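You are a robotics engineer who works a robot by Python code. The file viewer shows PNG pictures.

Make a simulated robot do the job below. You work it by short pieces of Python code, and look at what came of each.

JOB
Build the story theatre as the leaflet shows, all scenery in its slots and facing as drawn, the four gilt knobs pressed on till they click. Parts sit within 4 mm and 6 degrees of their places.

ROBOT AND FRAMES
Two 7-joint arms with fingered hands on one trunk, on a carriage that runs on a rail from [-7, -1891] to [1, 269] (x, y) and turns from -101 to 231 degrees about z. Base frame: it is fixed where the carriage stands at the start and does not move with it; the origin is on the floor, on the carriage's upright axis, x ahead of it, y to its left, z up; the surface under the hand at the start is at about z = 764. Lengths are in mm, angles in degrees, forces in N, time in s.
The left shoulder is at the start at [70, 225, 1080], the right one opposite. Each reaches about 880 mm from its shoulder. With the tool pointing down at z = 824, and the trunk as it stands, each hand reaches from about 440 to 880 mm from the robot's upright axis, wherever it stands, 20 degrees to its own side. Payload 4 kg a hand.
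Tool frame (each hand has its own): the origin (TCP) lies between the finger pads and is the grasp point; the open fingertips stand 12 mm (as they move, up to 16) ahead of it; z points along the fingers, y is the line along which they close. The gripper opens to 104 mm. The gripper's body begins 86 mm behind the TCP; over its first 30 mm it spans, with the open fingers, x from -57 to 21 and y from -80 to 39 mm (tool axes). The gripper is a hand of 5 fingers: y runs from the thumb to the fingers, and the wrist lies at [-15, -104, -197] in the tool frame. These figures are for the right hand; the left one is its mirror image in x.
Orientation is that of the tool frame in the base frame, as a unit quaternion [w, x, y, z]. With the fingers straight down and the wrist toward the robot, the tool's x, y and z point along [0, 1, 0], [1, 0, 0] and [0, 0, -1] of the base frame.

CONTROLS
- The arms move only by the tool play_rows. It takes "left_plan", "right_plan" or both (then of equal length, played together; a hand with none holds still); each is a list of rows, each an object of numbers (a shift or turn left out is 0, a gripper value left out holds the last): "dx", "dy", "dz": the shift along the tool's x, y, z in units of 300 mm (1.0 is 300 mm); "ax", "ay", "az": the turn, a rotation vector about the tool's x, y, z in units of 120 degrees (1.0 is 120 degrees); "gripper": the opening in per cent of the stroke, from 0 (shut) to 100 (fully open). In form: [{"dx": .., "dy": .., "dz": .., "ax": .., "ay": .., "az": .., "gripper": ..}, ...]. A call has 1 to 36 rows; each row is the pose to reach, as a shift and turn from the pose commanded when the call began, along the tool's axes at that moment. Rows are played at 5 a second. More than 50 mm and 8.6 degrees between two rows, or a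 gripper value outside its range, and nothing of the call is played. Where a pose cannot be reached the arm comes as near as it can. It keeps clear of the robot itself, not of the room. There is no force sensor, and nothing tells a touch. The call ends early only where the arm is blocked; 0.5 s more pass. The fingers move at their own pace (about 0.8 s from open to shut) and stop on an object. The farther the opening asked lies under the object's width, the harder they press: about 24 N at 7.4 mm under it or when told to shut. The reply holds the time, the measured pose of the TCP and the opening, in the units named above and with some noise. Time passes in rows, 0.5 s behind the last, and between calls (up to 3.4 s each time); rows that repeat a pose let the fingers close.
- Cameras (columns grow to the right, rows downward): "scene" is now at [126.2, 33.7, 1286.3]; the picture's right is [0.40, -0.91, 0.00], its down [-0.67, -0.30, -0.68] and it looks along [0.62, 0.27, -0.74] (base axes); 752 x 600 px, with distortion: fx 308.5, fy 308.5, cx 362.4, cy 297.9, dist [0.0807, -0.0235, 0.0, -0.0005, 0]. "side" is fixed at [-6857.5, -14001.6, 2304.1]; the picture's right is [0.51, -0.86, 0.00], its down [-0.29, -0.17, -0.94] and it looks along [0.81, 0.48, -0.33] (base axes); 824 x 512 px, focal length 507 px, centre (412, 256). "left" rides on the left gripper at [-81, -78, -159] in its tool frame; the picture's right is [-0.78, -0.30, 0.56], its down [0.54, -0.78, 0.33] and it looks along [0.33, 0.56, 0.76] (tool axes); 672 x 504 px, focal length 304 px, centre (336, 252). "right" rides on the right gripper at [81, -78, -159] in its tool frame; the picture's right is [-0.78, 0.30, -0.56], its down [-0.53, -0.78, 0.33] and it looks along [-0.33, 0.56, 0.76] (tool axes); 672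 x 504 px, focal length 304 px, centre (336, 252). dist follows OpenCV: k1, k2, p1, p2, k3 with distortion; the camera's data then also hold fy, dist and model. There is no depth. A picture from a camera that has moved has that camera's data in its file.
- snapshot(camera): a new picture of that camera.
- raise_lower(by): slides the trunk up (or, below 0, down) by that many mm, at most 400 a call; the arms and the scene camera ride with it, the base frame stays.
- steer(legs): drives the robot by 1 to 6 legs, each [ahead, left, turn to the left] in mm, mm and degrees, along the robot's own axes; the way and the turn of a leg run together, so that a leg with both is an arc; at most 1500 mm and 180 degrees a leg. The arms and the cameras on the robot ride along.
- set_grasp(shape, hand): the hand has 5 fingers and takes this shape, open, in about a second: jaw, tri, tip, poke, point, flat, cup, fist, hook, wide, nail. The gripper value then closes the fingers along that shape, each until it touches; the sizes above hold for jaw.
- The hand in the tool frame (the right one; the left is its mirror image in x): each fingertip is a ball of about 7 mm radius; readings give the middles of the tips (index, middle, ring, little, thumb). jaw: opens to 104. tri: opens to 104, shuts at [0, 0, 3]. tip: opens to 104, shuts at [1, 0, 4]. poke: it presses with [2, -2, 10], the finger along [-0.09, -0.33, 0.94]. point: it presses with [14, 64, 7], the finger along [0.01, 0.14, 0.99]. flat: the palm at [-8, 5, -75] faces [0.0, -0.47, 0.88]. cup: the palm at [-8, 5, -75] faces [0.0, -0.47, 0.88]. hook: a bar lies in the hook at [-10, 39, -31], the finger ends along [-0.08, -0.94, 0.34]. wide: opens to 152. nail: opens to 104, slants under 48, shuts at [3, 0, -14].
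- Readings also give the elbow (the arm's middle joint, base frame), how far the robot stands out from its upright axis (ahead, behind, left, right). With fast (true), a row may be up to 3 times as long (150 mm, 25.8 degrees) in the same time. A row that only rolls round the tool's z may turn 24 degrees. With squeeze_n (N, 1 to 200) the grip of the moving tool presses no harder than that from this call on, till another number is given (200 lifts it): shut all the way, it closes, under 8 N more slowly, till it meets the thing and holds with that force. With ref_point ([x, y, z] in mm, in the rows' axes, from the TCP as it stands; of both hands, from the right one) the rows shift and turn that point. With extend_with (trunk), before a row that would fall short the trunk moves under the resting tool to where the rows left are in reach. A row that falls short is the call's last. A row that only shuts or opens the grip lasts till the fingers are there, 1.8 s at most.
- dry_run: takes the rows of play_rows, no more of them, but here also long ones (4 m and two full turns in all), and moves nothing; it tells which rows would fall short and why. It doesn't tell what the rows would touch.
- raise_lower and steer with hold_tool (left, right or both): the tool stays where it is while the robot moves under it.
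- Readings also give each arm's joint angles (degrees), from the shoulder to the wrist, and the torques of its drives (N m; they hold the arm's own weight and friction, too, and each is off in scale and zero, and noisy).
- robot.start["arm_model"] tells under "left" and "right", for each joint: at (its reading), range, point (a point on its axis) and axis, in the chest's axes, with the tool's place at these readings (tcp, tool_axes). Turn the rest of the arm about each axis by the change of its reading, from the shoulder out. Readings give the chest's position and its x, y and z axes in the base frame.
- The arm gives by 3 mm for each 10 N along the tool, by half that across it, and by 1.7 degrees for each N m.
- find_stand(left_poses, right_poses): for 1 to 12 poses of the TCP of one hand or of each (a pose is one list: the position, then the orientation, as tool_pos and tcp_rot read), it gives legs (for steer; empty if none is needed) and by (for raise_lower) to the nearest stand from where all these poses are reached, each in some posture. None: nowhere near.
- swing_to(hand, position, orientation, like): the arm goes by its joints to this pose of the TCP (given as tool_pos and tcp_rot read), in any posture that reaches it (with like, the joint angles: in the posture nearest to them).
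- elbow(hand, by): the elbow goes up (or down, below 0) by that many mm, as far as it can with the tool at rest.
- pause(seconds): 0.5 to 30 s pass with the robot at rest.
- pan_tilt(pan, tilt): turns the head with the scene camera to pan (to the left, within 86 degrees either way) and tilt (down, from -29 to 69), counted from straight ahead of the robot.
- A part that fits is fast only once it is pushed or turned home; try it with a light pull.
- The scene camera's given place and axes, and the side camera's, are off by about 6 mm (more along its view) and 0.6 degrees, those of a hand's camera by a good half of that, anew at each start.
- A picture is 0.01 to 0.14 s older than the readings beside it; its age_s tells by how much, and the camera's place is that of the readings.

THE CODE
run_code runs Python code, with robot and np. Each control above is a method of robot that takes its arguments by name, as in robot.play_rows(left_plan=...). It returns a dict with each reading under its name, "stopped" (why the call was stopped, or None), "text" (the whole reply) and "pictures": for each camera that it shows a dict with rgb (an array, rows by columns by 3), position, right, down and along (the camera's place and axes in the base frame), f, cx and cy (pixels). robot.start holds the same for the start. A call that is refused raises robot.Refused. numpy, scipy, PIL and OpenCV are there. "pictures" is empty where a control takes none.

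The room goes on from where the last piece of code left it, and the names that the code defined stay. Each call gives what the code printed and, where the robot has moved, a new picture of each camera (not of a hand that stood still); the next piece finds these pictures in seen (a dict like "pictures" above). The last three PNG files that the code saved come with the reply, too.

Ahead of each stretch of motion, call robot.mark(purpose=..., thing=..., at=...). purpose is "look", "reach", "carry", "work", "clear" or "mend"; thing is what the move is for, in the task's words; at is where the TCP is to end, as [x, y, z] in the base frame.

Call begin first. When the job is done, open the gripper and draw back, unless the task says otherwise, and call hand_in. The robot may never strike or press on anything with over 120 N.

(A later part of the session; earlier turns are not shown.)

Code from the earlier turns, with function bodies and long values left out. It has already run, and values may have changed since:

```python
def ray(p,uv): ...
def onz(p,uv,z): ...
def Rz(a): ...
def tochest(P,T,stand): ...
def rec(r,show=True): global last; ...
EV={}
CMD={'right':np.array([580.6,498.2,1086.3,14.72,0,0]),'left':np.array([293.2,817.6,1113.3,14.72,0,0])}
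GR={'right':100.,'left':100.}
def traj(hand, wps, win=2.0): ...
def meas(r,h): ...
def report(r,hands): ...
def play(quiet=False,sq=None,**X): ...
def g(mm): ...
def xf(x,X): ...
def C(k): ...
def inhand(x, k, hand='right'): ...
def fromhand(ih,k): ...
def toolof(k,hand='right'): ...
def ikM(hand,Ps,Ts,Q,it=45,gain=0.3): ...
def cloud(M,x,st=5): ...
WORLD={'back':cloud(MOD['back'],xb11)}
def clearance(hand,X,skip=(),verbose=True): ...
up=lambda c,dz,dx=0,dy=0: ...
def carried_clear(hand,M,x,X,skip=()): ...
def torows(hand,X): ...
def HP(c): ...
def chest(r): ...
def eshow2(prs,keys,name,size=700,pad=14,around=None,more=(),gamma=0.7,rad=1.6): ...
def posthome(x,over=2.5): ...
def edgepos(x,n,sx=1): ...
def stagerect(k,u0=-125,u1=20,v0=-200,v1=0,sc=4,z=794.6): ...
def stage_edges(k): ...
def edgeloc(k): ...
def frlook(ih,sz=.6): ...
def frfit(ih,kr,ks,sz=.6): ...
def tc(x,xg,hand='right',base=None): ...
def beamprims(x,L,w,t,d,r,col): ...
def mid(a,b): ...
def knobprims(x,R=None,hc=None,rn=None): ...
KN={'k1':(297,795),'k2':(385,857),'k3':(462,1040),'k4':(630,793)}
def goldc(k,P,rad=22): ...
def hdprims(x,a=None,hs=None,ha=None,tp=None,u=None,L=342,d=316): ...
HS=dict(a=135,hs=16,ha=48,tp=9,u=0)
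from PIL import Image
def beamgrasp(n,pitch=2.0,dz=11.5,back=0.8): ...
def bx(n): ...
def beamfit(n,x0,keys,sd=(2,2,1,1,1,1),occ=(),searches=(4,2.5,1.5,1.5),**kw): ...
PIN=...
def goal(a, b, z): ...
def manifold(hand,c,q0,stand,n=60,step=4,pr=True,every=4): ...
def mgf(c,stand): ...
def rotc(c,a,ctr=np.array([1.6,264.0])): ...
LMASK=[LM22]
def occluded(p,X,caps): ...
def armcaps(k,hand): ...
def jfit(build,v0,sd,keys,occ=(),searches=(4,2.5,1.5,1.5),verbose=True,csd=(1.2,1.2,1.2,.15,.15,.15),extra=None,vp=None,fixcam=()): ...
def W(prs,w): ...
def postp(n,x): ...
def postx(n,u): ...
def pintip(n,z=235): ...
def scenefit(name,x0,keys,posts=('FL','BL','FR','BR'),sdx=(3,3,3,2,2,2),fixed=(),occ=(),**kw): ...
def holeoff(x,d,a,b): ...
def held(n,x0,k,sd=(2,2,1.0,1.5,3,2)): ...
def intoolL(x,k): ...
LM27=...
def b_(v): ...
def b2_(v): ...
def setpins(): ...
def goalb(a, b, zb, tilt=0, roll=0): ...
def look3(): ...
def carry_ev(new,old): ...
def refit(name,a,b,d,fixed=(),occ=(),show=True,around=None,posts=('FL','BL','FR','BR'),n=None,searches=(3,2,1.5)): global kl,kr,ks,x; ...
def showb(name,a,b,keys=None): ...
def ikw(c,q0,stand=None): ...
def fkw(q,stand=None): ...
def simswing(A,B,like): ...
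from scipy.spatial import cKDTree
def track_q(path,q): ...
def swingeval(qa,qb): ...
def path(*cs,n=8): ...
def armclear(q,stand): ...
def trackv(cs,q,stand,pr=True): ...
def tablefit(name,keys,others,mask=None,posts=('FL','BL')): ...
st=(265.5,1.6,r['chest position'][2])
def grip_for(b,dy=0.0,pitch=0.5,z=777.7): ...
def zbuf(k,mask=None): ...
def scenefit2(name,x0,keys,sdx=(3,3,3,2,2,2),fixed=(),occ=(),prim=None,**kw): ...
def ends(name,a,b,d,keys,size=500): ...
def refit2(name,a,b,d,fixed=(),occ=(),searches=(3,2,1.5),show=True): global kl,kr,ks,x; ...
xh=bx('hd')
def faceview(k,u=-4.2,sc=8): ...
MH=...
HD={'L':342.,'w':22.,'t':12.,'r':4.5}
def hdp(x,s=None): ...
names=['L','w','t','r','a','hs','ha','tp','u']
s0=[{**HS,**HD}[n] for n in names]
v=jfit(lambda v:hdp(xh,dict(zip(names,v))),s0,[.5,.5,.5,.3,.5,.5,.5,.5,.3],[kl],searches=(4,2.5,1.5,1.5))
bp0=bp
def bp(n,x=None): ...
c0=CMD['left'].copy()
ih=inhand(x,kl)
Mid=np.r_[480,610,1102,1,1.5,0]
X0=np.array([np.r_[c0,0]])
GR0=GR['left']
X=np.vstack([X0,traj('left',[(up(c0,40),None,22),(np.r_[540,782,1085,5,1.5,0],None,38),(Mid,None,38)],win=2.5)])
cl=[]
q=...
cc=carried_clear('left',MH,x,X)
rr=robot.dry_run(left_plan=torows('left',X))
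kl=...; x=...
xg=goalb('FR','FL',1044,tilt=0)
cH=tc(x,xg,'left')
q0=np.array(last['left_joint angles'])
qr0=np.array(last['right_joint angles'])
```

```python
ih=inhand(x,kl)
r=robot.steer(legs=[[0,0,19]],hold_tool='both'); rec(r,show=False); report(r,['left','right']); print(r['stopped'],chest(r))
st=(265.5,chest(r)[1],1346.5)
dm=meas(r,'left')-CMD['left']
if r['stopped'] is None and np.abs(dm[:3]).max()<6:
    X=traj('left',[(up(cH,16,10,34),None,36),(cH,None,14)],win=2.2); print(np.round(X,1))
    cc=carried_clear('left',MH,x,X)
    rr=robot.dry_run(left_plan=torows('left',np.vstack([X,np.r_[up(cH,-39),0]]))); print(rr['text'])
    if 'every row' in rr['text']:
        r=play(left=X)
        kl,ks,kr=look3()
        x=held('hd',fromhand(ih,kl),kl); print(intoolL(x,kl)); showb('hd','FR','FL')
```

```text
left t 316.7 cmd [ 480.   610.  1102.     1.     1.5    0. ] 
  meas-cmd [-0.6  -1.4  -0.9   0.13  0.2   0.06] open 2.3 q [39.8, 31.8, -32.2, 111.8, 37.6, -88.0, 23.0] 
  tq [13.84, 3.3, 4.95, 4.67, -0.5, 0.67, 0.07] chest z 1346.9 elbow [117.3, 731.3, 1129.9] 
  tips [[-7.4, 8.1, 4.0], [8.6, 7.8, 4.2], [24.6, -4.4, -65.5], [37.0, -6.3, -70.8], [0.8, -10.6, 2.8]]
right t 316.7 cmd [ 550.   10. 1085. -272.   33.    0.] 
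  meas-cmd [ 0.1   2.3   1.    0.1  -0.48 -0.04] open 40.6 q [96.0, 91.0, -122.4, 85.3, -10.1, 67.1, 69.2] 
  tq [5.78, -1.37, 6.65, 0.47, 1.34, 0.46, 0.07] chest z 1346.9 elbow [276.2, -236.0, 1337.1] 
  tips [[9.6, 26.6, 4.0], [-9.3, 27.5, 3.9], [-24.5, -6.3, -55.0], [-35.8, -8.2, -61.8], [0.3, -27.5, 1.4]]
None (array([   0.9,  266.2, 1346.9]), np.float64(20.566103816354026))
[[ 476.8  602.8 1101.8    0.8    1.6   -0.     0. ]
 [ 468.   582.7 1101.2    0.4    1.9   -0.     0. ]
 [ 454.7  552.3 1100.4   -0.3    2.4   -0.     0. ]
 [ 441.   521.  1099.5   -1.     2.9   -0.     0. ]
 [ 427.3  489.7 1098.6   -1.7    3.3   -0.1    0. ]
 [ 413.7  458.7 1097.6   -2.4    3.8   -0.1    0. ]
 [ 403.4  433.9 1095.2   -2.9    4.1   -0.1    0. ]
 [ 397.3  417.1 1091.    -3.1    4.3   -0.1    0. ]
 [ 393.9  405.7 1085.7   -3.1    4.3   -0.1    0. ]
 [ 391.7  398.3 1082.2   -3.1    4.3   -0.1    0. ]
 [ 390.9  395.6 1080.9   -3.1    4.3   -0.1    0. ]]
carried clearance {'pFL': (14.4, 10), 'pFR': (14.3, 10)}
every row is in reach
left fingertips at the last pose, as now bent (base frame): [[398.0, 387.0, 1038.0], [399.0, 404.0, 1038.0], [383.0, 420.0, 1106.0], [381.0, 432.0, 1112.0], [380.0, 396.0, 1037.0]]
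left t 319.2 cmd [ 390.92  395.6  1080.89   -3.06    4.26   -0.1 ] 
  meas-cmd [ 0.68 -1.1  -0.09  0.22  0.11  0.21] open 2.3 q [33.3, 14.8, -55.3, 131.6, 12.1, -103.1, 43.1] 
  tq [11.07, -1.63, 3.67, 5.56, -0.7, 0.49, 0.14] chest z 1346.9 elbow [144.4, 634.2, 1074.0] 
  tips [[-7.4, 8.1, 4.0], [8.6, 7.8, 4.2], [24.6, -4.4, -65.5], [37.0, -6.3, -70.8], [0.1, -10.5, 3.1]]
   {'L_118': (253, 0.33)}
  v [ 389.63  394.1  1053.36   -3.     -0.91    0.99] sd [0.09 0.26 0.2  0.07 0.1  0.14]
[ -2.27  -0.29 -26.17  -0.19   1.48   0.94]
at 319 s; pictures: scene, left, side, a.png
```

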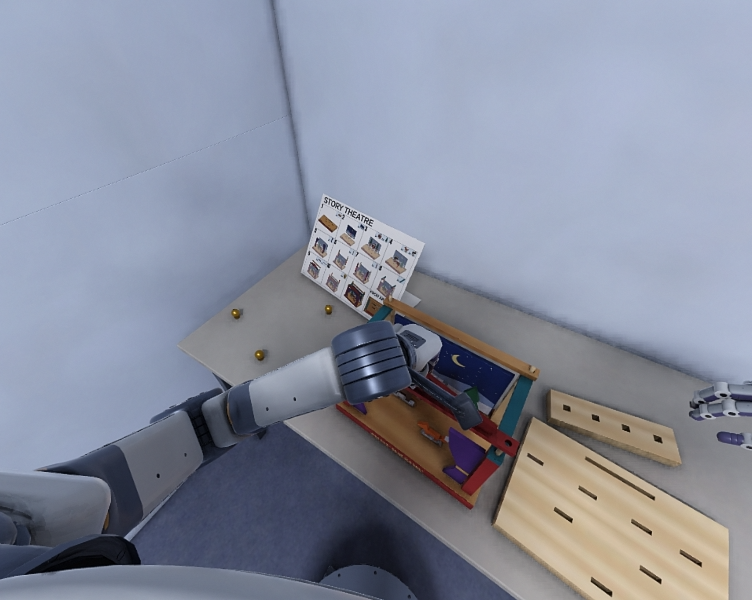

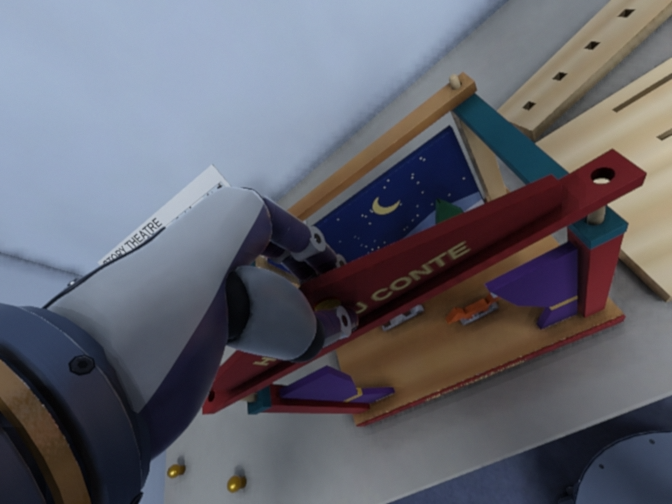

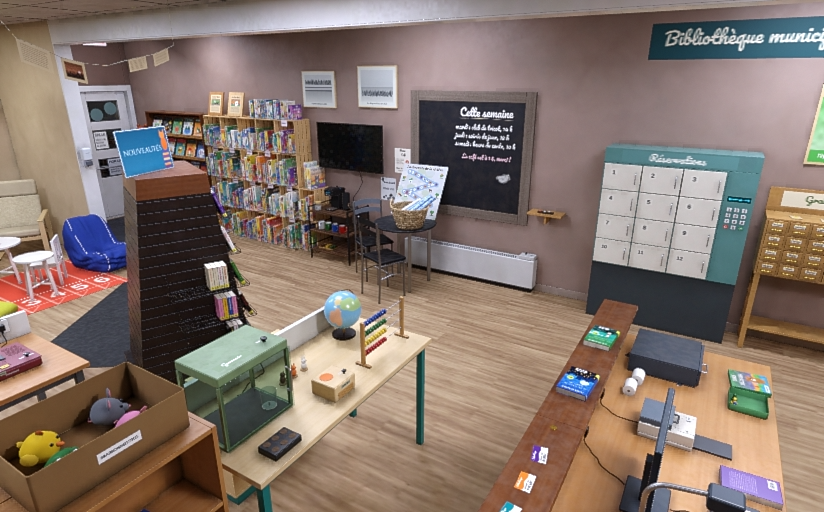

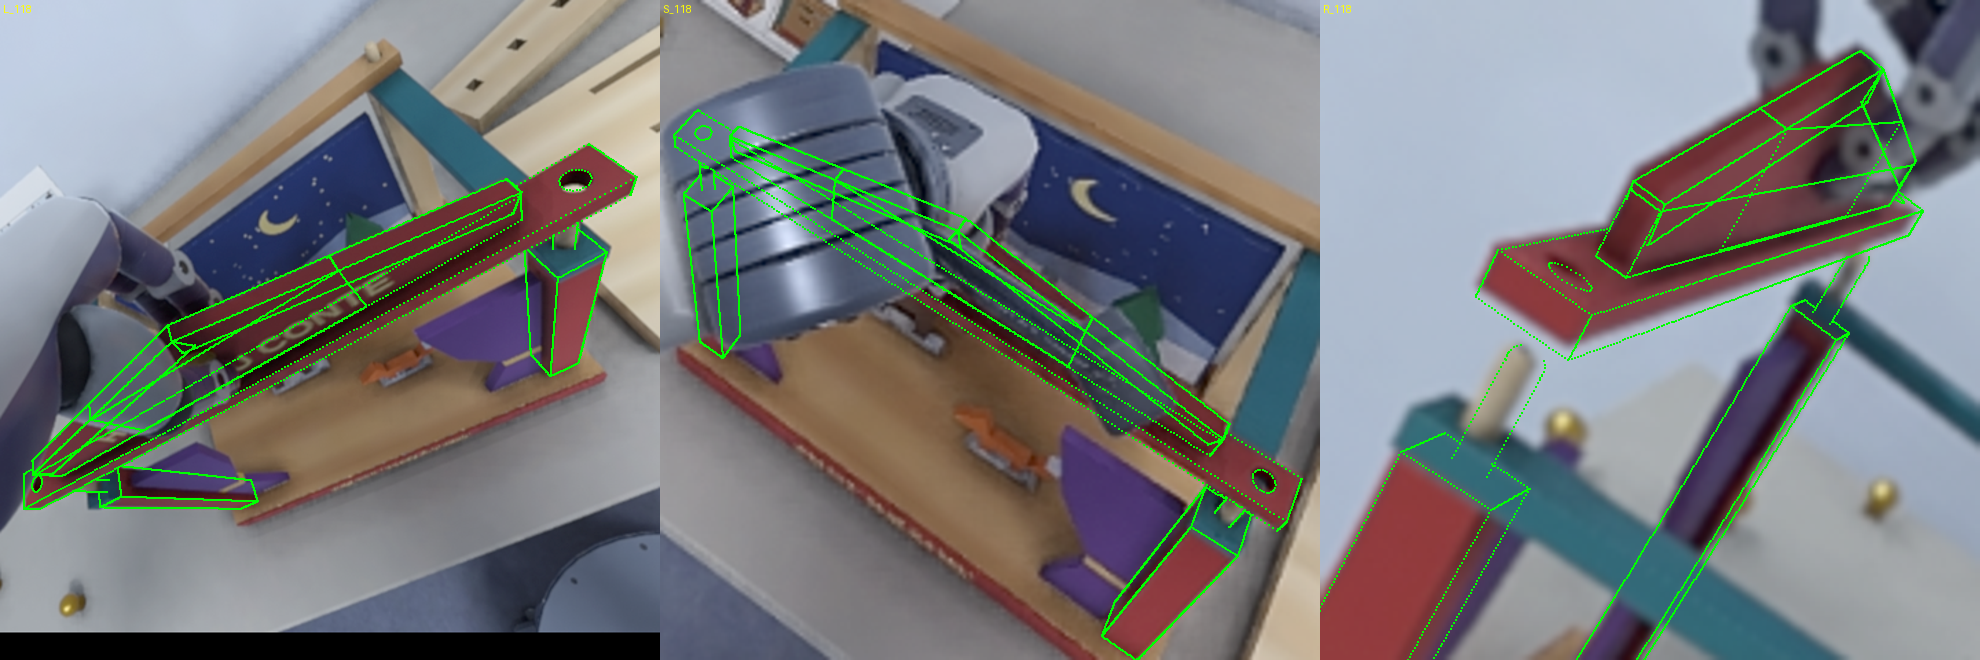

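```python
EV[kr]=EV['R_115'].copy(); EV[ks]=EV['S_115'].copy()
FB=W(bp('rb',np.r_[565.9,385.6,1018.5,-3.3,0,0])[:1],0.4)
x=scenefit2('hd',x,[kl,ks,kr],fixed=FB,searches=(4,2.5,1.5,1.5))
holeoff(x,316,'FR','FL'); print(intoolL(x,kl),toolof(kl,'left'))
def ends(name,a,b,d,keys,size=500):
    ims=[]; prs=[p for p in jfit.prs if p.get('cls')!='occ']
    for n,s in ((a,-1),(b,1)):
        h=xf(x,[(0,s*d/2,0)])[0]; ar=[h+[0,0,10],np.r_[PIN[n],995],h+[16,16,0],h-[16,16,0],h+[16,-16,0],h-[16,-16,0]]
        eshow2(prs,keys,'a.png',size=size,around=ar,pad=8,rad=1.0); ims.append(Image.open('a.png').copy())
    Wd=Image.new('RGB',(ims[0].width,2*size)); [Wd.paste(im,(0,i*size)) for i,im in enumerate(ims)]; Wd.save('a.png')
ends('hd','FR','FL',316,[kl,ks,kr],size=560)
```

```text
{'L_118': (771, 0.26), 'S_118': (355, 0.08), 'R_118': (702, 0.41)}
   L_118 [-0.37  0.21  1.43 -0.07 -0.08  0.01]
   S_118 [-0.88 -0.04  0.16 -0.04 -0.1   0.01]
   R_118 [-0.76  0.23  1.09 -0.   -0.01 -0.25]
  piece [ 389.38  394.53 1055.14   -3.09   -1.03    0.72] sd [0.21 0.26 0.19 0.05 0.1  0.07]
   {'FL': [399.6, 553.7], 'BL': [576.0, 543.8], 'FR': [380.9, 238.3], 'BR': [556.9, 228.5]} {'L': [487.71, 548.69, -93.25], 'R': [469.18, 233.76, -93.44]}
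  hole-pin FR [ 0.21 -1.38 11.55]
  hole-pin FL [-1.53 -1.23 15.54]
[ -2.4    0.14 -25.85  -0.29   1.45   0.74] [ 390.65  394.33 1081.07   -2.8     4.48   -0.03]
at 319 s; pictures: a.png
```

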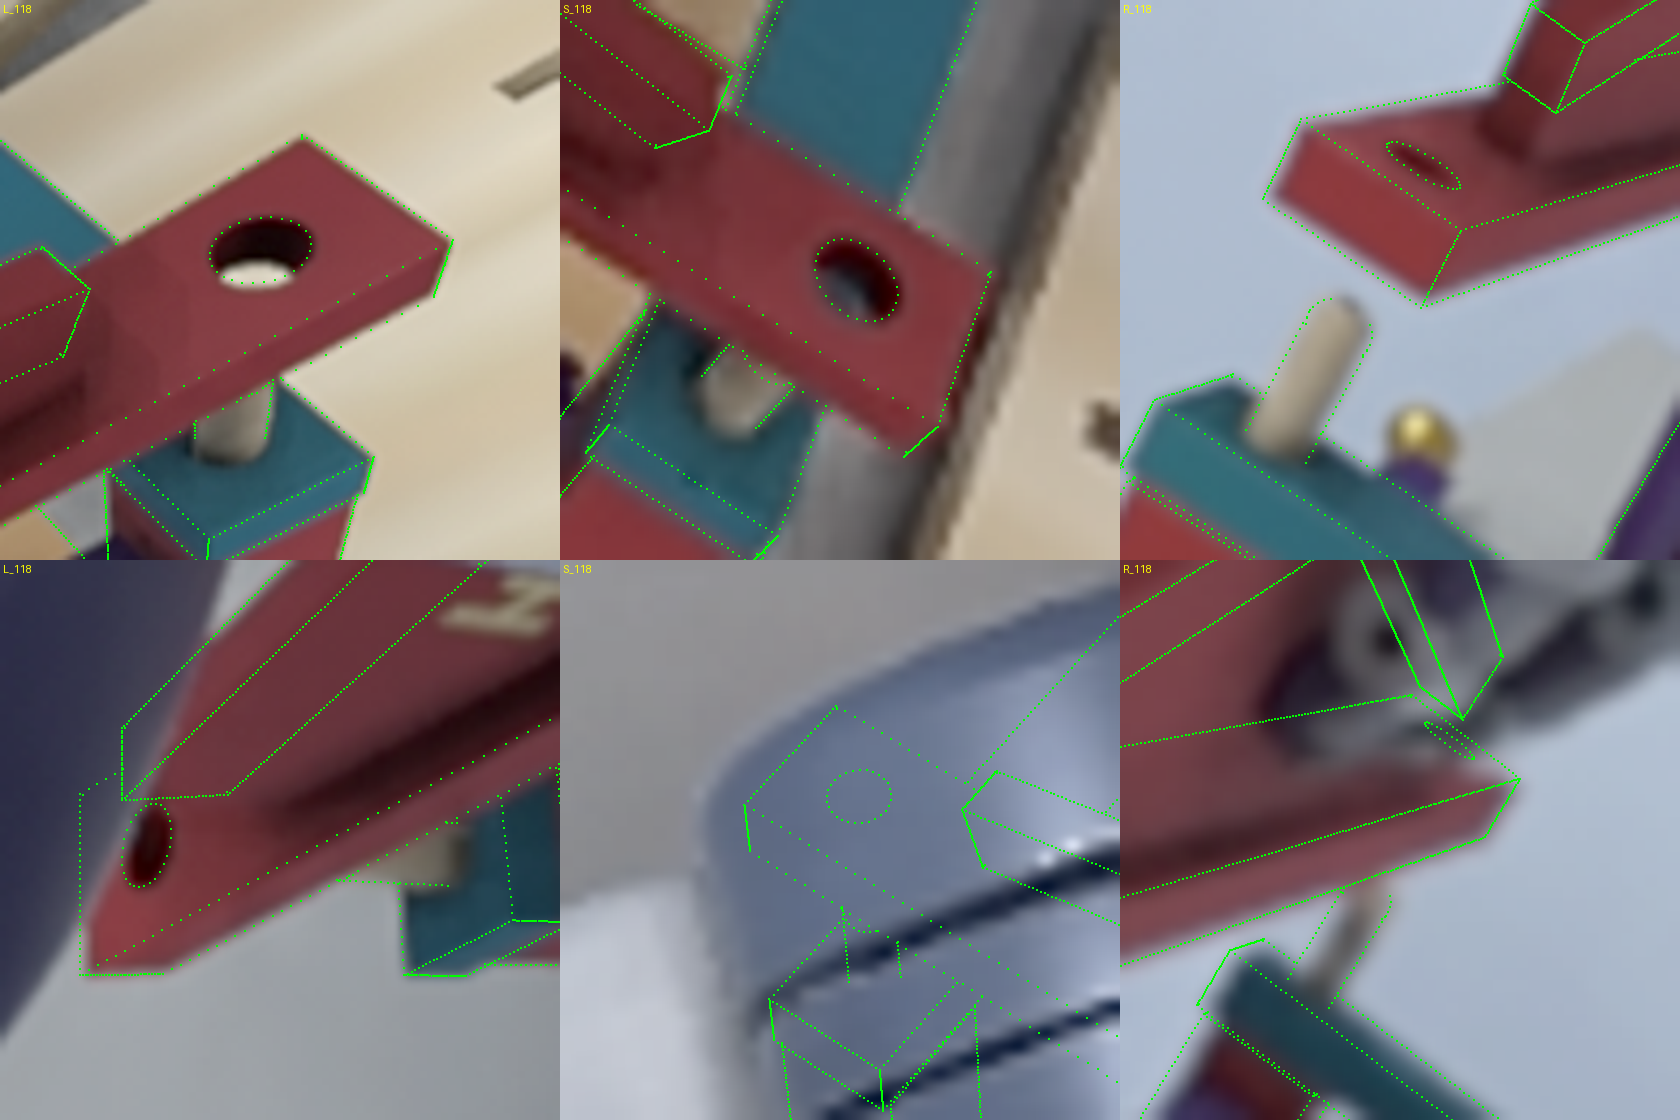

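```python
setpins()
c=tc(x,goalb('FR','FL',1034.2,tilt=0.4,roll=-0.2),'left'); print(c-CMD['left'])
X=traj('left',[(c,None,5)],win=1.2)
r=play(left=X)
refit2('hd','FR','FL',316,fixed=FB,searches=(4,2.5,1.5))
```

```text
[ 1.23  1.48 -8.97 -0.29 -0.83 -0.32]
left t 320.4 cmd [ 392.15  397.07 1071.92   -3.35    3.43   -0.42] 
  meas-cmd [-0.15  0.03 -0.12  0.2   0.23 -0.04] open 2.3 q [32.4, 15.5, -54.9, 130.8, 12.8, -101.3, 42.6] 
  tq [10.33, -1.02, 2.9, 4.64, -0.75, 0.65, 0.05] chest z 1346.9 elbow [137.2, 638.5, 1073.4] 
  tips [[-7.4, 8.1, 4.0], [8.6, 7.8, 4.2], [24.6, -4.4, -65.5], [37.0, -6.3, -70.8], [0.1, -10.5, 3.1]]
   {'L_119': (788, 0.26), 'S_119': (378, 0.07), 'R_119': (699, 0.42)}
   L_119 [-0.99  0.37  1.78 -0.06 -0.17  0.01]
   S_119 [-0.52  0.09  0.4  -0.05 -0.06  0.01]
   R_119 [-1.07  0.28  1.14 -0.01 -0.03 -0.28]
  piece [ 390.88  395.9  1046.81   -3.39   -0.69    0.28] sd [0.2  0.26 0.19 0.05 0.11 0.07]
   {'FL': [399.9, 553.6], 'BL': [576.2, 543.7], 'FR': [381.0, 238.5], 'BR': [556.9, 228.4]} {'L': [487.91, 548.64, -93.23], 'R': [469.2, 233.75, -93.46]}
  hole-pin FR [ 0.69 -0.23  4.45]
  hole-pin FL [0.47 0.11 5.98]
[ -2.43   0.21 -25.8   -0.31   1.12   0.74] [ 392.49  395.82 1072.68   -3.07    3.81   -0.47]
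at 320 s; pictures: scene, left, side, a.png
```

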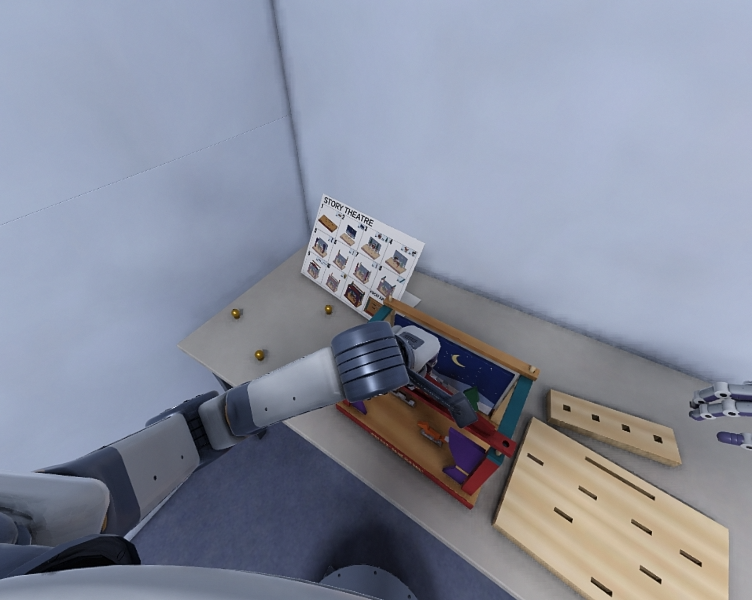

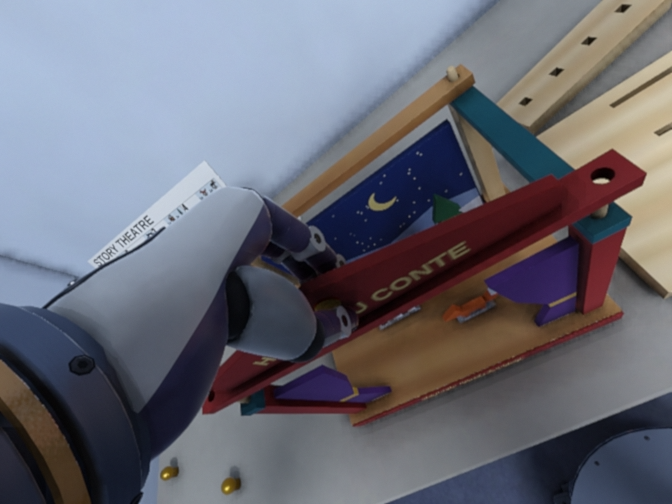

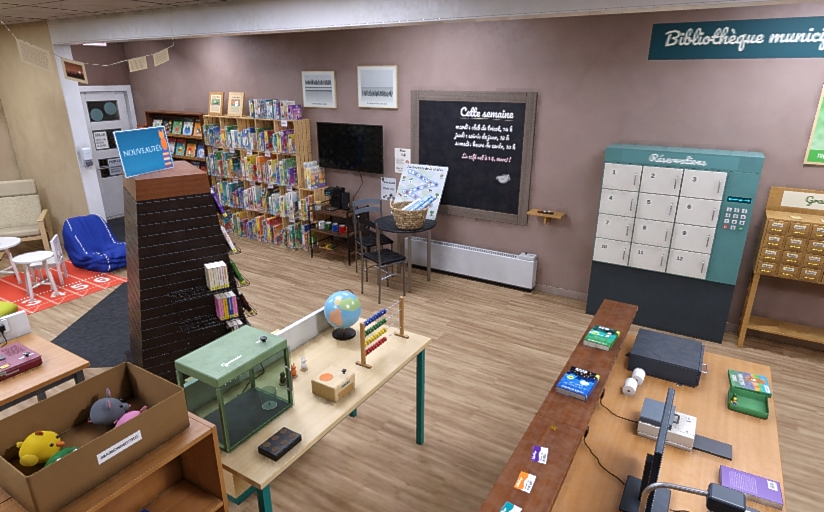

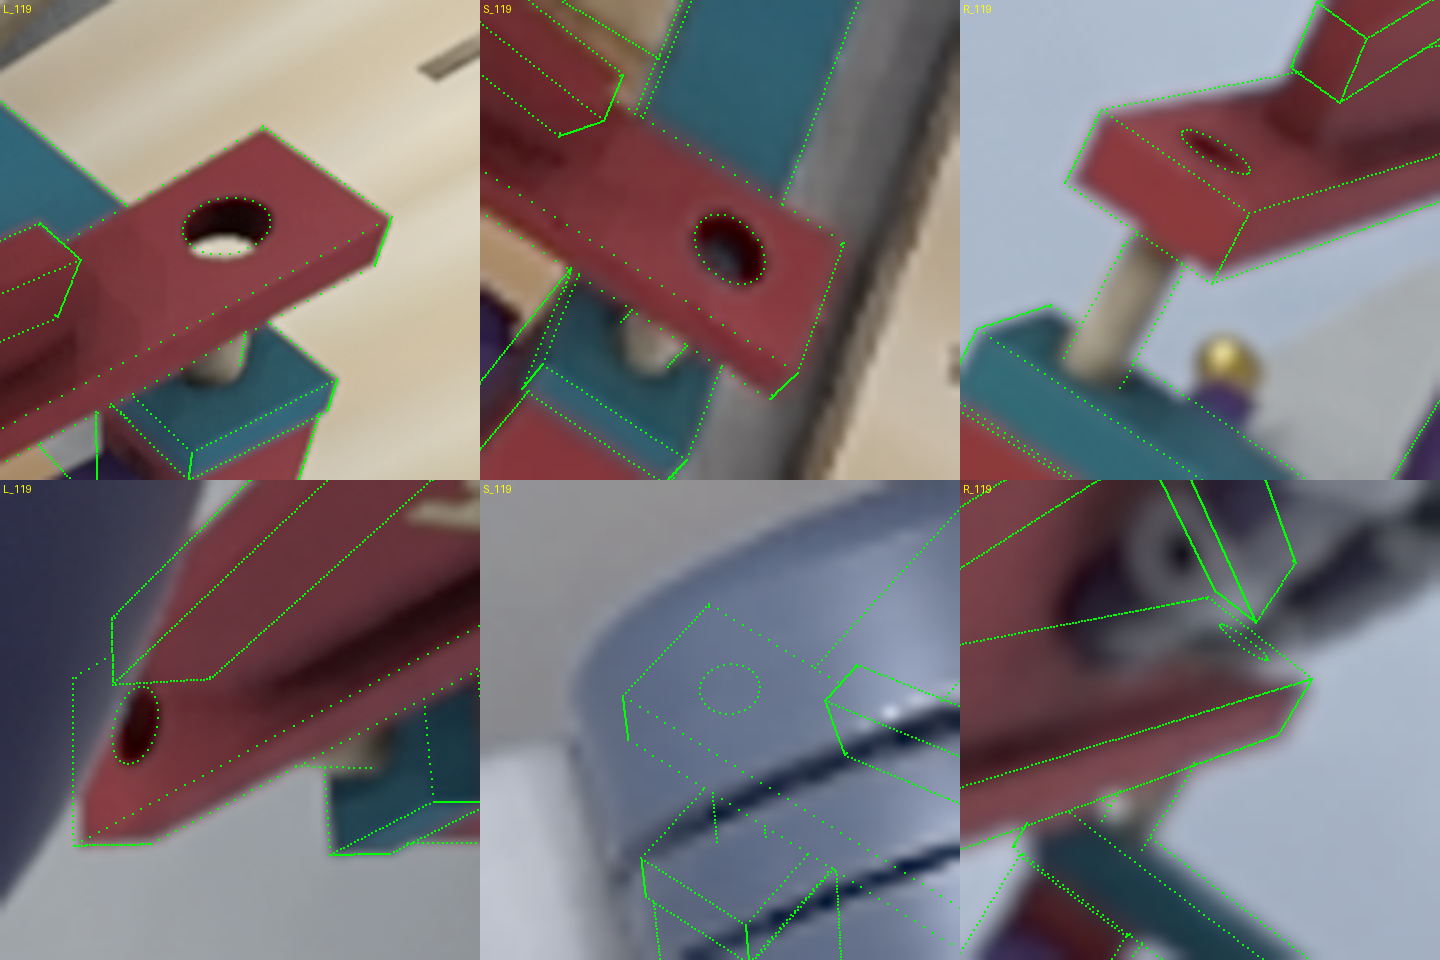

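```python
c=CMD['left'].copy(); c[:3]+=[-0.5,0.0,-13]
X=traj('left',[(c,None,3.5)],win=1.2)
r=play(left=X)
refit2('hd','FR','FL',316,fixed=FB,searches=(4,2.5,1.5))
```

```text
left t 321.8 cmd [ 391.65  397.07 1058.92   -3.35    3.43   -0.42] 
  meas-cmd [ 0.55 -0.67 -0.12  0.36  0.23  0.11] open 3.0 q [31.1, 16.5, -55.7, 129.9, 11.6, -98.9, 42.7] 
  tq [10.17, -0.85, 3.8, 5.38, -0.77, 0.65, 0.09] chest z 1346.9 elbow [128.7, 638.6, 1069.9] 
  tips [[-10.2, 8.6, 3.6], [8.6, 7.8, 4.2], [24.6, -4.4, -65.5], [37.0, -6.3, -70.8], [0.1, -10.5, 3.1]]
   {'L_120': (805, 0.26), 'S_120': (387, 0.08), 'R_120': (697, 0.39)}
   L_120 [-2.01  1.19  1.31 -0.05 -0.11  0.02]
   S_120 [-0.48  0.16  0.46 -0.06 -0.06  0.02]
   R_120 [-0.94  0.2   1.12  0.01 -0.02 -0.26]
  piece [ 390.97  396.38 1033.9    -3.56   -0.1     0.34] sd [0.2  0.25 0.2  0.05 0.11 0.08]
   {'FL': [400.2, 553.1], 'BL': [576.4, 543.6], 'FR': [381.1, 238.7], 'BR': [557.0, 228.4]} {'L': [488.14, 548.44, -93.15], 'R': [469.25, 233.83, -93.42]}
  hole-pin FR [ 0.05  0.09 -8.63]
  hole-pin FL [ 0.58  1.04 -6.77]
[ -2.85   0.09 -25.32  -0.52   1.72   0.79] [ 393.02  396.39 1059.3    -3.03    3.81   -0.47]
at 322 s; pictures: scene, left, side, a.png
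```

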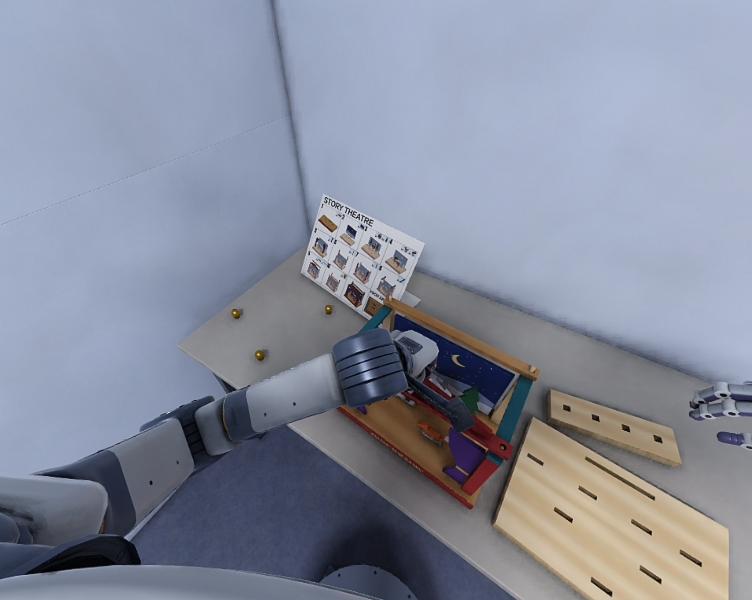

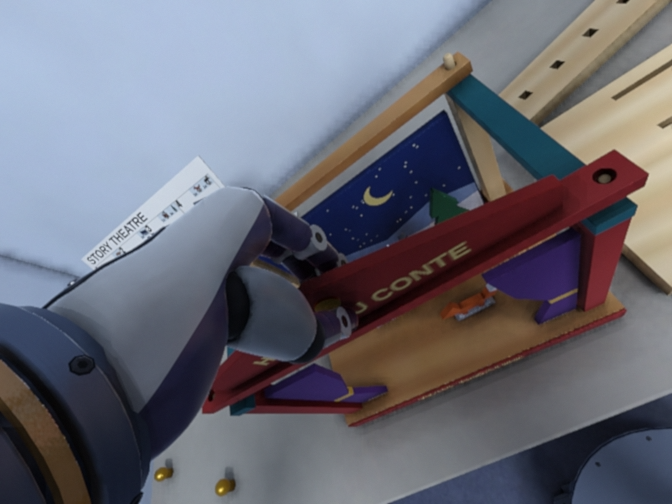

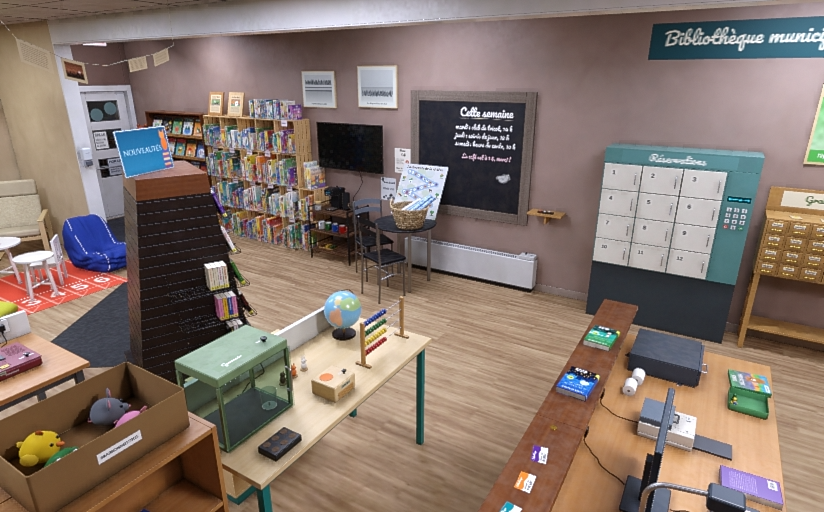

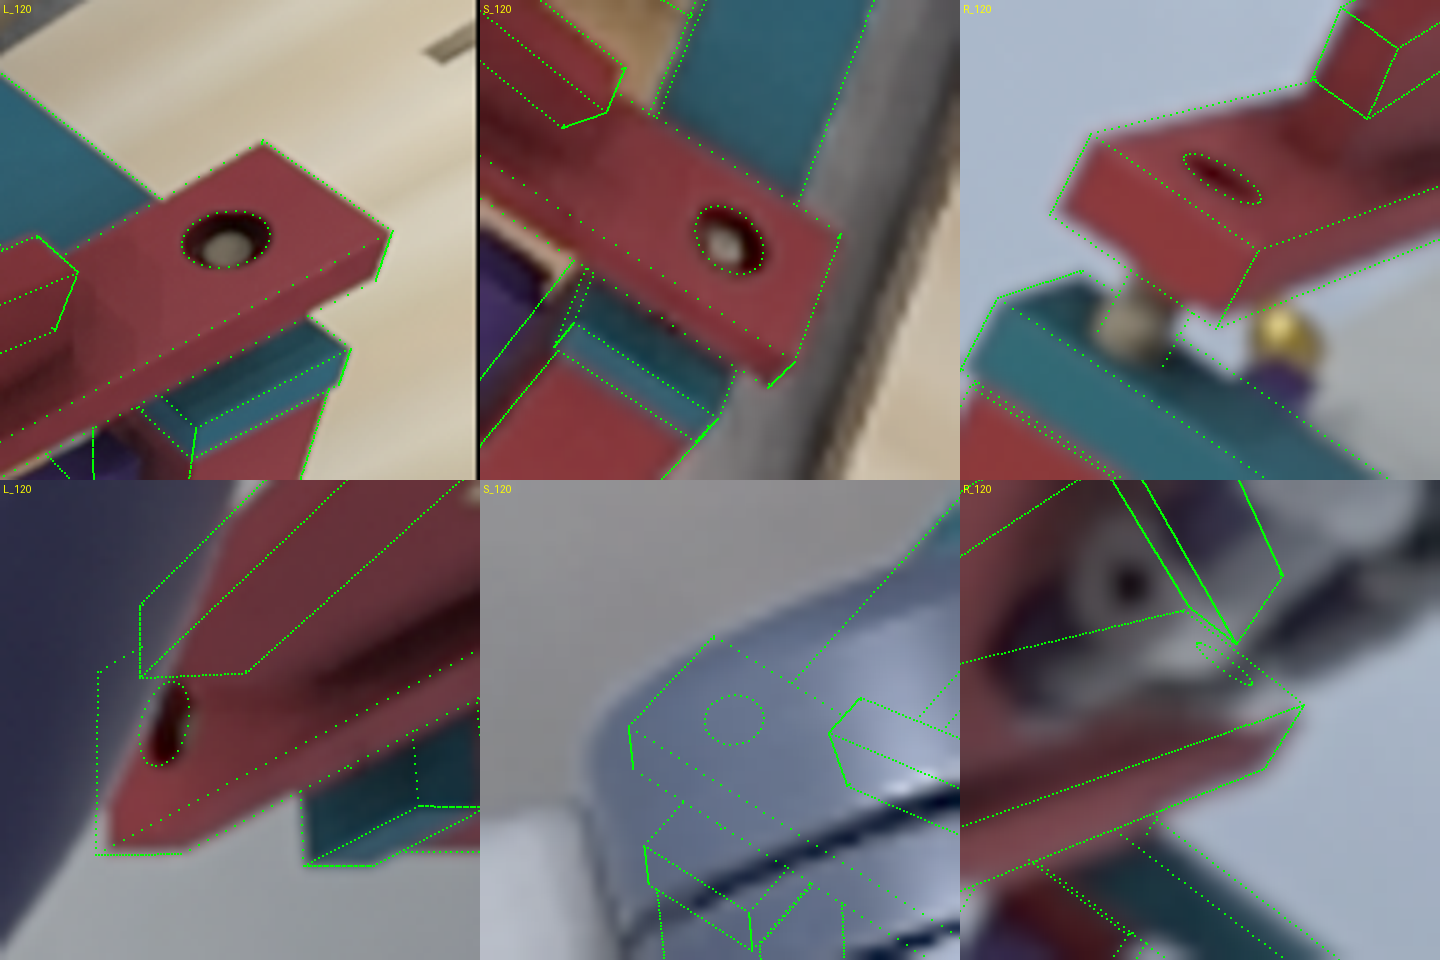

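```python
xg=np.r_[390.3,395.9,1018.1,-3.36,0,0]
c=tc(x,xg,'left'); print(c-CMD['left'])
X=traj('left',[(up(c,4),None,5),(c,None,3)],win=1.2)
r=play(left=X)
refit2('hd','FR','FL',316,fixed=FB,searches=(3,2,1.5))
```

```text
[ -0.62  -0.34 -15.8    0.22  -0.1   -0.34]
left t 323.2 cmd [ 391.03  396.74 1043.11   -3.13    3.33   -0.76] 
  meas-cmd [ 0.37 -0.84  0.39  0.15  0.09  0.04] open 3.4 q [29.4, 17.4, -56.4, 129.2, 10.5, -96.5, 42.9] 
  tq [9.47, -0.75, 3.09, 5.48, -0.38, 0.17, 0.06] chest z 1346.9 elbow [117.8, 642.2, 1065.0] 
  tips [[-10.2, 8.6, 3.6], [8.6, 7.8, 4.2], [24.6, -4.4, -65.5], [37.0, -6.3, -70.8], [0.1, -10.5, 3.1]]
   {'L_121': (813, 0.18), 'S_121': (392, 0.1), 'R_121': (701, 0.37)}
   L_121 [-0.28  0.46  2.22  0.01 -0.04 -0.03]
   S_121 [-0.07  0.03  1.55 -0.04 -0.03  0.  ]
   R_121 [-0.02  0.23  0.96  0.02  0.05 -0.24]
  piece [ 389.16  395.56 1019.38   -3.59    0.84    0.17] sd [0.2  0.24 0.24 0.06 0.12 0.1 ]
   {'FL': [399.3, 553.6], 'BL': [575.7, 544.1], 'FR': [380.6, 237.8], 'BR': [556.3, 228.4]} {'L': [487.35, 548.88, -93.13], 'R': [468.48, 233.67, -93.39]}
  hole-pin FR [ -1.53   0.08 -22.69]
  hole-pin FL [ -0.37  -0.35 -21.74]
[ -2.8   -0.02 -25.51  -0.48   2.27   0.96] [ 391.34  395.82 1044.95   -3.08    3.42   -0.8 ]
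at 323 s; pictures: scene, left, side, a.png
```

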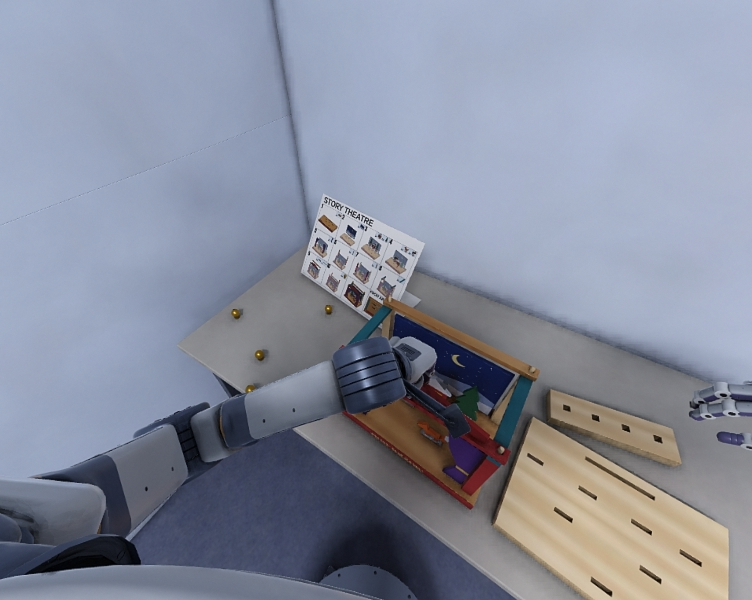

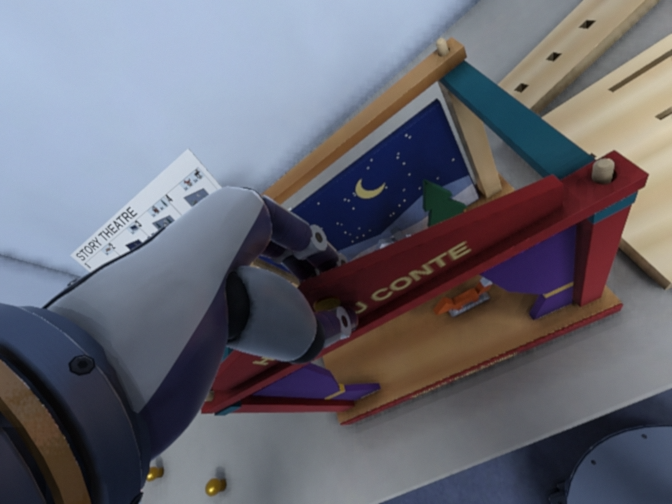

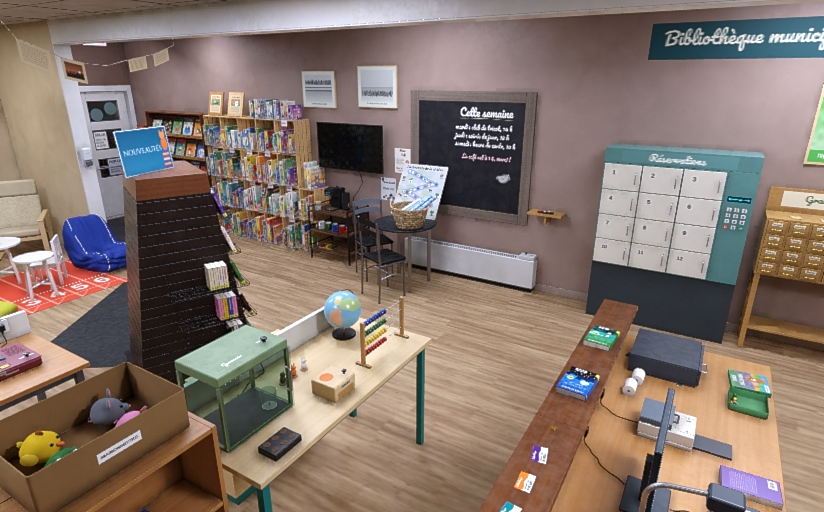

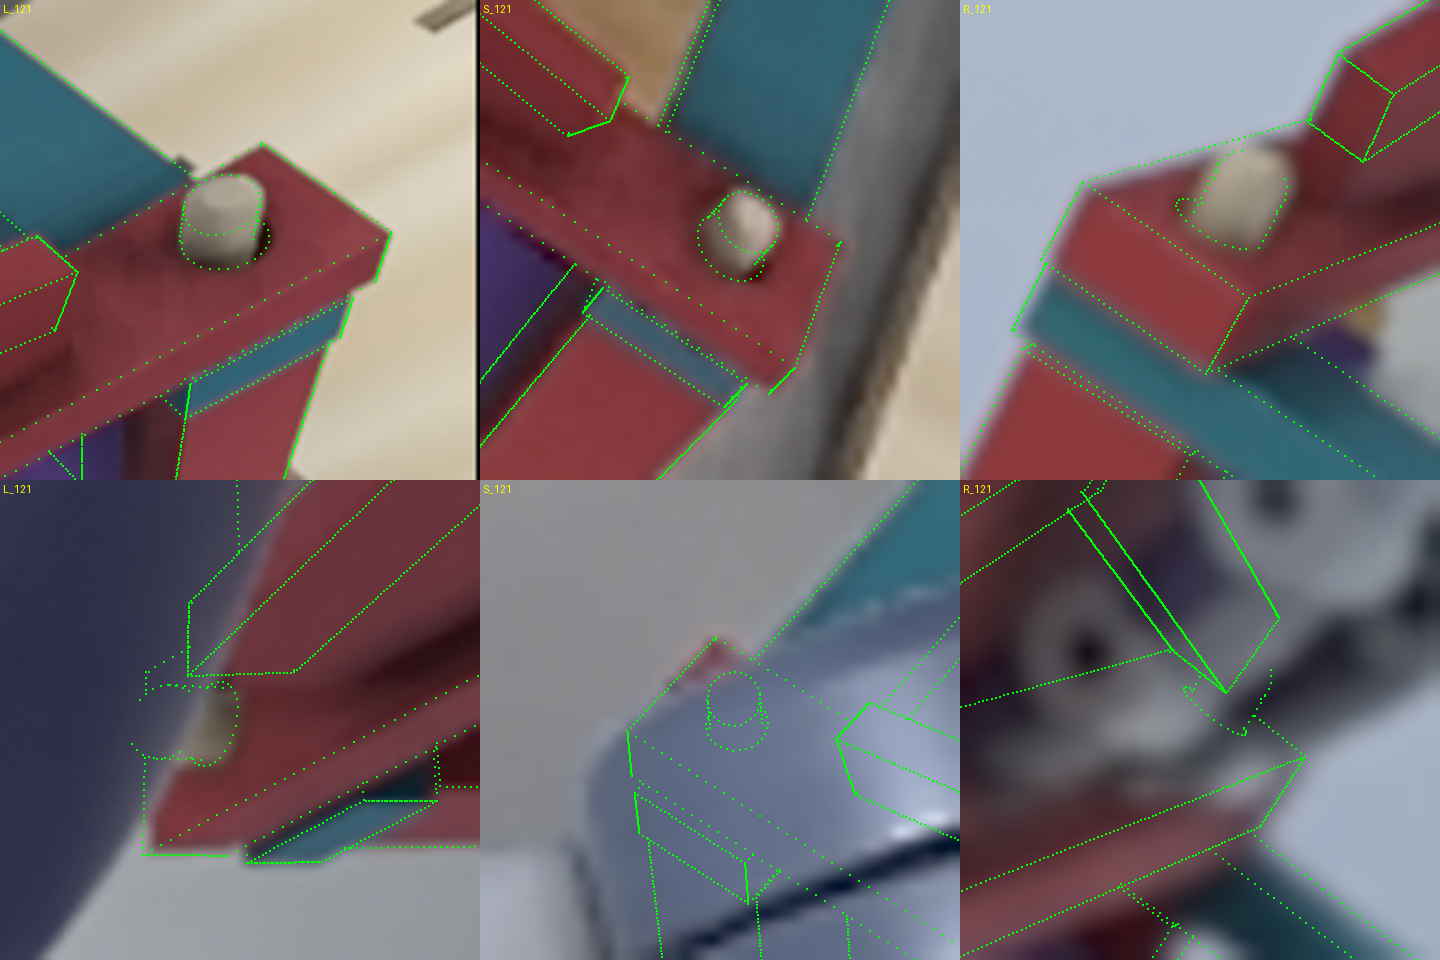

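```python
XH=np.r_[390.0,395.8,1018.6,-3.4,0,0]; WORLD['hd']=cloud(MH,XH,5)
def tri2(obs):
    A=np.zeros((3,3));b=np.zeros(3)
    for k,uv in obs:
        p=C(k); d=ray(p,np.array([uv],float))[0]; d/=np.linalg.norm(d); M=np.eye(3)-np.outer(d,d); A+=M; b+=M@p['position']
    return np.linalg.solve(A,b)
TLc=tri2([('S_106',(206,209)),('S_121',(324,194)),('S_98',(176,140)),('L_102',(93,89)),('L_103',(67,60)),('L_117',(158,221))])
TRc=tri2([('S_106',(324,239)),('S_121',(425,243)),('S_98',(316,168)),('L_117',(330,89)),('L_121',(189,149))])
BLc=onz(C('S_98'),np.array([[177,253.]]),764.7)[0]; BRc=onz(C('L_116'),np.array([[584,51.]]),764.7)[0]
print(TLc,TRc,BLc,BRc)
WORLD['leaf']=np.array([(BLc*(1-u)+BRc*u)*(1-w)+(TLc*(1-u)+TRc*u)*w for u in np.linspace(0,1,60) for w in np.linspace(0,1,45)])
KP={n:np.r_[KN[n][:2],764.7+21.3] for n in KN}
print({n:round(np.linalg.norm(WORLD['leaf']-KP[n],axis=1).min(),1) for n in KP})
allobs=np.vstack([WORLD[n] for n in ('pFL','pBL','bL','pFR','pBR','bR','bB','hd','curtL','back')])[::3]; AT=cKDTree(allobs)
for yw in (0,20,40,60,80):
    for pi in (0,15):
        print(yw,pi,clearance('left',[np.r_[KP['k4']+[0,0,3],yw,pi,0,g(36)]],verbose=False).get('leaf'),end=' | ')
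print()
for n in ('FL','FR'):
    for yw in (-60,-45,-30,-15,0,15,30,45):
        print(n,yw,clearance('left',[np.r_[PIN[n],1043,yw,2,0,g(32)]],verbose=False).get('hd'),end=' | ')
    print()
```

```text
[ 876.45  971.41 1028.42] [ 812.32  563.25 1028.02] [728.07 998.23 764.7 ] [663.84 585.56 764.7 ]
{'k1': np.float64(400.2), 'k2': np.float64(320.3), 'k3': np.float64(275.4), 'k4': np.float64(68.3)}
0 0 (35.0, 0, 0) | 0 15 (38.1, 0, 0) | 20 0 (35.1, 0, 0) | 20 15 (38.2, 0, 0) | 40 0 (38.0, 0, 0) | 40 15 (41.1, 0, 0) | 60 0 (43.5, 0, 0) | 60 15 (46.3, 0, 0) | 80 0 (50.9, 0, 0) | 80 15 (43.2, 0, 14) | 
FL -60 (-6.5, 0, 0) | FL -45 (-0.7, 0, 0) | FL -30 (5.3, 0, 0) | FL -15 (11.2, 0, 0) | FL 0 (14.1, 0, 4) | FL 15 (13.5, 0, 4) | FL 30 (8.5, 0, 4) | FL 45 (2.6, 0, 4) | 
FR -60 (-0.8, 0, 4) | FR -45 (5.1, 0, 4) | FR -30 (10.8, 0, 4) | FR -15 (13.9, 0, 4) | FR 0 (13.4, 0, 2) | FR 15 (7.7, 0, 2) | FR 30 (1.8, 0, 2) | FR 45 (-4.1, 0, 2) |
at 323 s; pictures: none, as the robot has not moved
```

```python
def trip(q,cprev,kn,pn,ypick,yplace,pi,stand,pr=False):
    G=np.r_[KP[kn]+[0,0,3],ypick,pi,0]; Pp=np.r_[PIN[pn],1043,yplace,pi,0]
    zt=1110 if pn[1]=='R' else 1080
    top=np.r_[(G[0]+Pp[0])/2,max(640,min(G[1]-60,700)),zt,(ypick+yplace)/2,pi,0]
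    cs=[cprev,up(cprev,45),top,up(G,90),G,up(G,90),top,up(Pp,45),Pp]
    mm=[];cl=999
    for a,b in zip(cs[:-1],cs[1:]):
        m_=99
        for c_ in path(a,b,n=5): q,e,m=ikw(c_,q,stand); m_=min(m_,m if e<2 else -e); cl=min(cl,armclear(q,stand))
        mm.append(round(m_))
        if b is G: qG=q.copy()
    return q,Pp,mm,round(cl),np.round(qG).astype(int).tolist(),np.round(q).astype(int).tolist()
q0=np.array(last['left_joint angles'])
for zc in (1346,1260,1200):
    s2=(st[0],st[1],zc); print('chest',zc); q=q0.copy(); cp=CMD['left'].copy()
    for zz in np.linspace(1346,zc,4): q,e,m=ikw(cp,q,(st[0],st[1],zz))
    for kn,pn,y0,y1,pi in (('k1','FL',10,0,2),('k2','FR',10,-20,2),('k4','BL',20,0,15),('k3','BR',45,-30,15)):
        q,cp,mm,cl,qG,qP=trip(q,cp,kn,pn,y0,y1,pi,s2); print('  ',kn,pn,mm,cl,qG,qP)
```

```text
chest 1346
   k1 FL [11, 8, 20, 44, 41, 17, 13, 15] 142 [-7, 48, -19, 88, 44, -30, 2] [26, 37, -37, 127, 29, -85, 32]
   k2 FR [14, 15, 30, 63, 63, 24, 10, 14] 111 [15, 40, -22, 65, 57, -34, -19] [38, 0, -73, 117, 13, -95, 44]
   k4 BL [13, 21, 37, -24, -2196, -1317, -1177, -1212] 72 [52, 7, -41, 7, 74, -5, -33] [-66, 147, 82, 2, 164, -115, -172]
   k3 BR [-1203, -1154, -1485, -1570, -1548, -1369, -1304, -1328] 426 [-66, 147, 88, 2, 164, -115, -172] [-66, 147, 79, 2, 164, -115, -172]
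chest 1260
   k1 FL [0, 3, 16, 33, 30, 15, 12, 13] 120 [-13, 48, -4, 103, 45, -44, 2] [40, 38, -37, 131, 40, -96, 38]
   k2 FR [13, 14, 28, 54, 52, 24, 6, 8] 69 [13, 46, -17, 81, 53, -45, -8] [56, -3, -72, 120, 29, -103, 55]
   k4 BL [6, 14, 49, 36, 42, 47, 38, 39] 69 [48, 19, -46, 38, 28, -24, 22] [52, 26, -49, 102, 29, -72, 34]
   k3 BR [38, 35, 41, 33, 40, 35, 18, 18] 25 [42, 37, -33, 35, 30, -22, 25] [57, -4, -65, 92, 30, -69, 29]
chest 1200
   k1 FL [0, 3, 16, 27, 25, 16, 6, 6] 103 [-10, 69, -14, 111, 46, -38, 23] [-39, 141, 39, 131, 66, -39, 80]
   k2 FR [6, 12, 8, -125, -39, -12, -327, -348] 174 [-66, 123, 23, 90, 6, -6, 107] [-66, 147, 83, 130, 62, -71, 96]
   k4 BL [-342, -148, -220, -369, -331, -121, -3, -22] 119 [-66, 147, 24, 69, -2, -21, 150] [-66, 147, 61, 103, 52, -41, 76]
   k3 BR [-13, 3, -115, -296, -250, -17, -391, -411] 126 [-66, 142, 7, 62, -10, -16, 172] [-66, 147, 74, 109, 47, -45, 80]
at 323 s; pictures: none, as the robot has not moved
```

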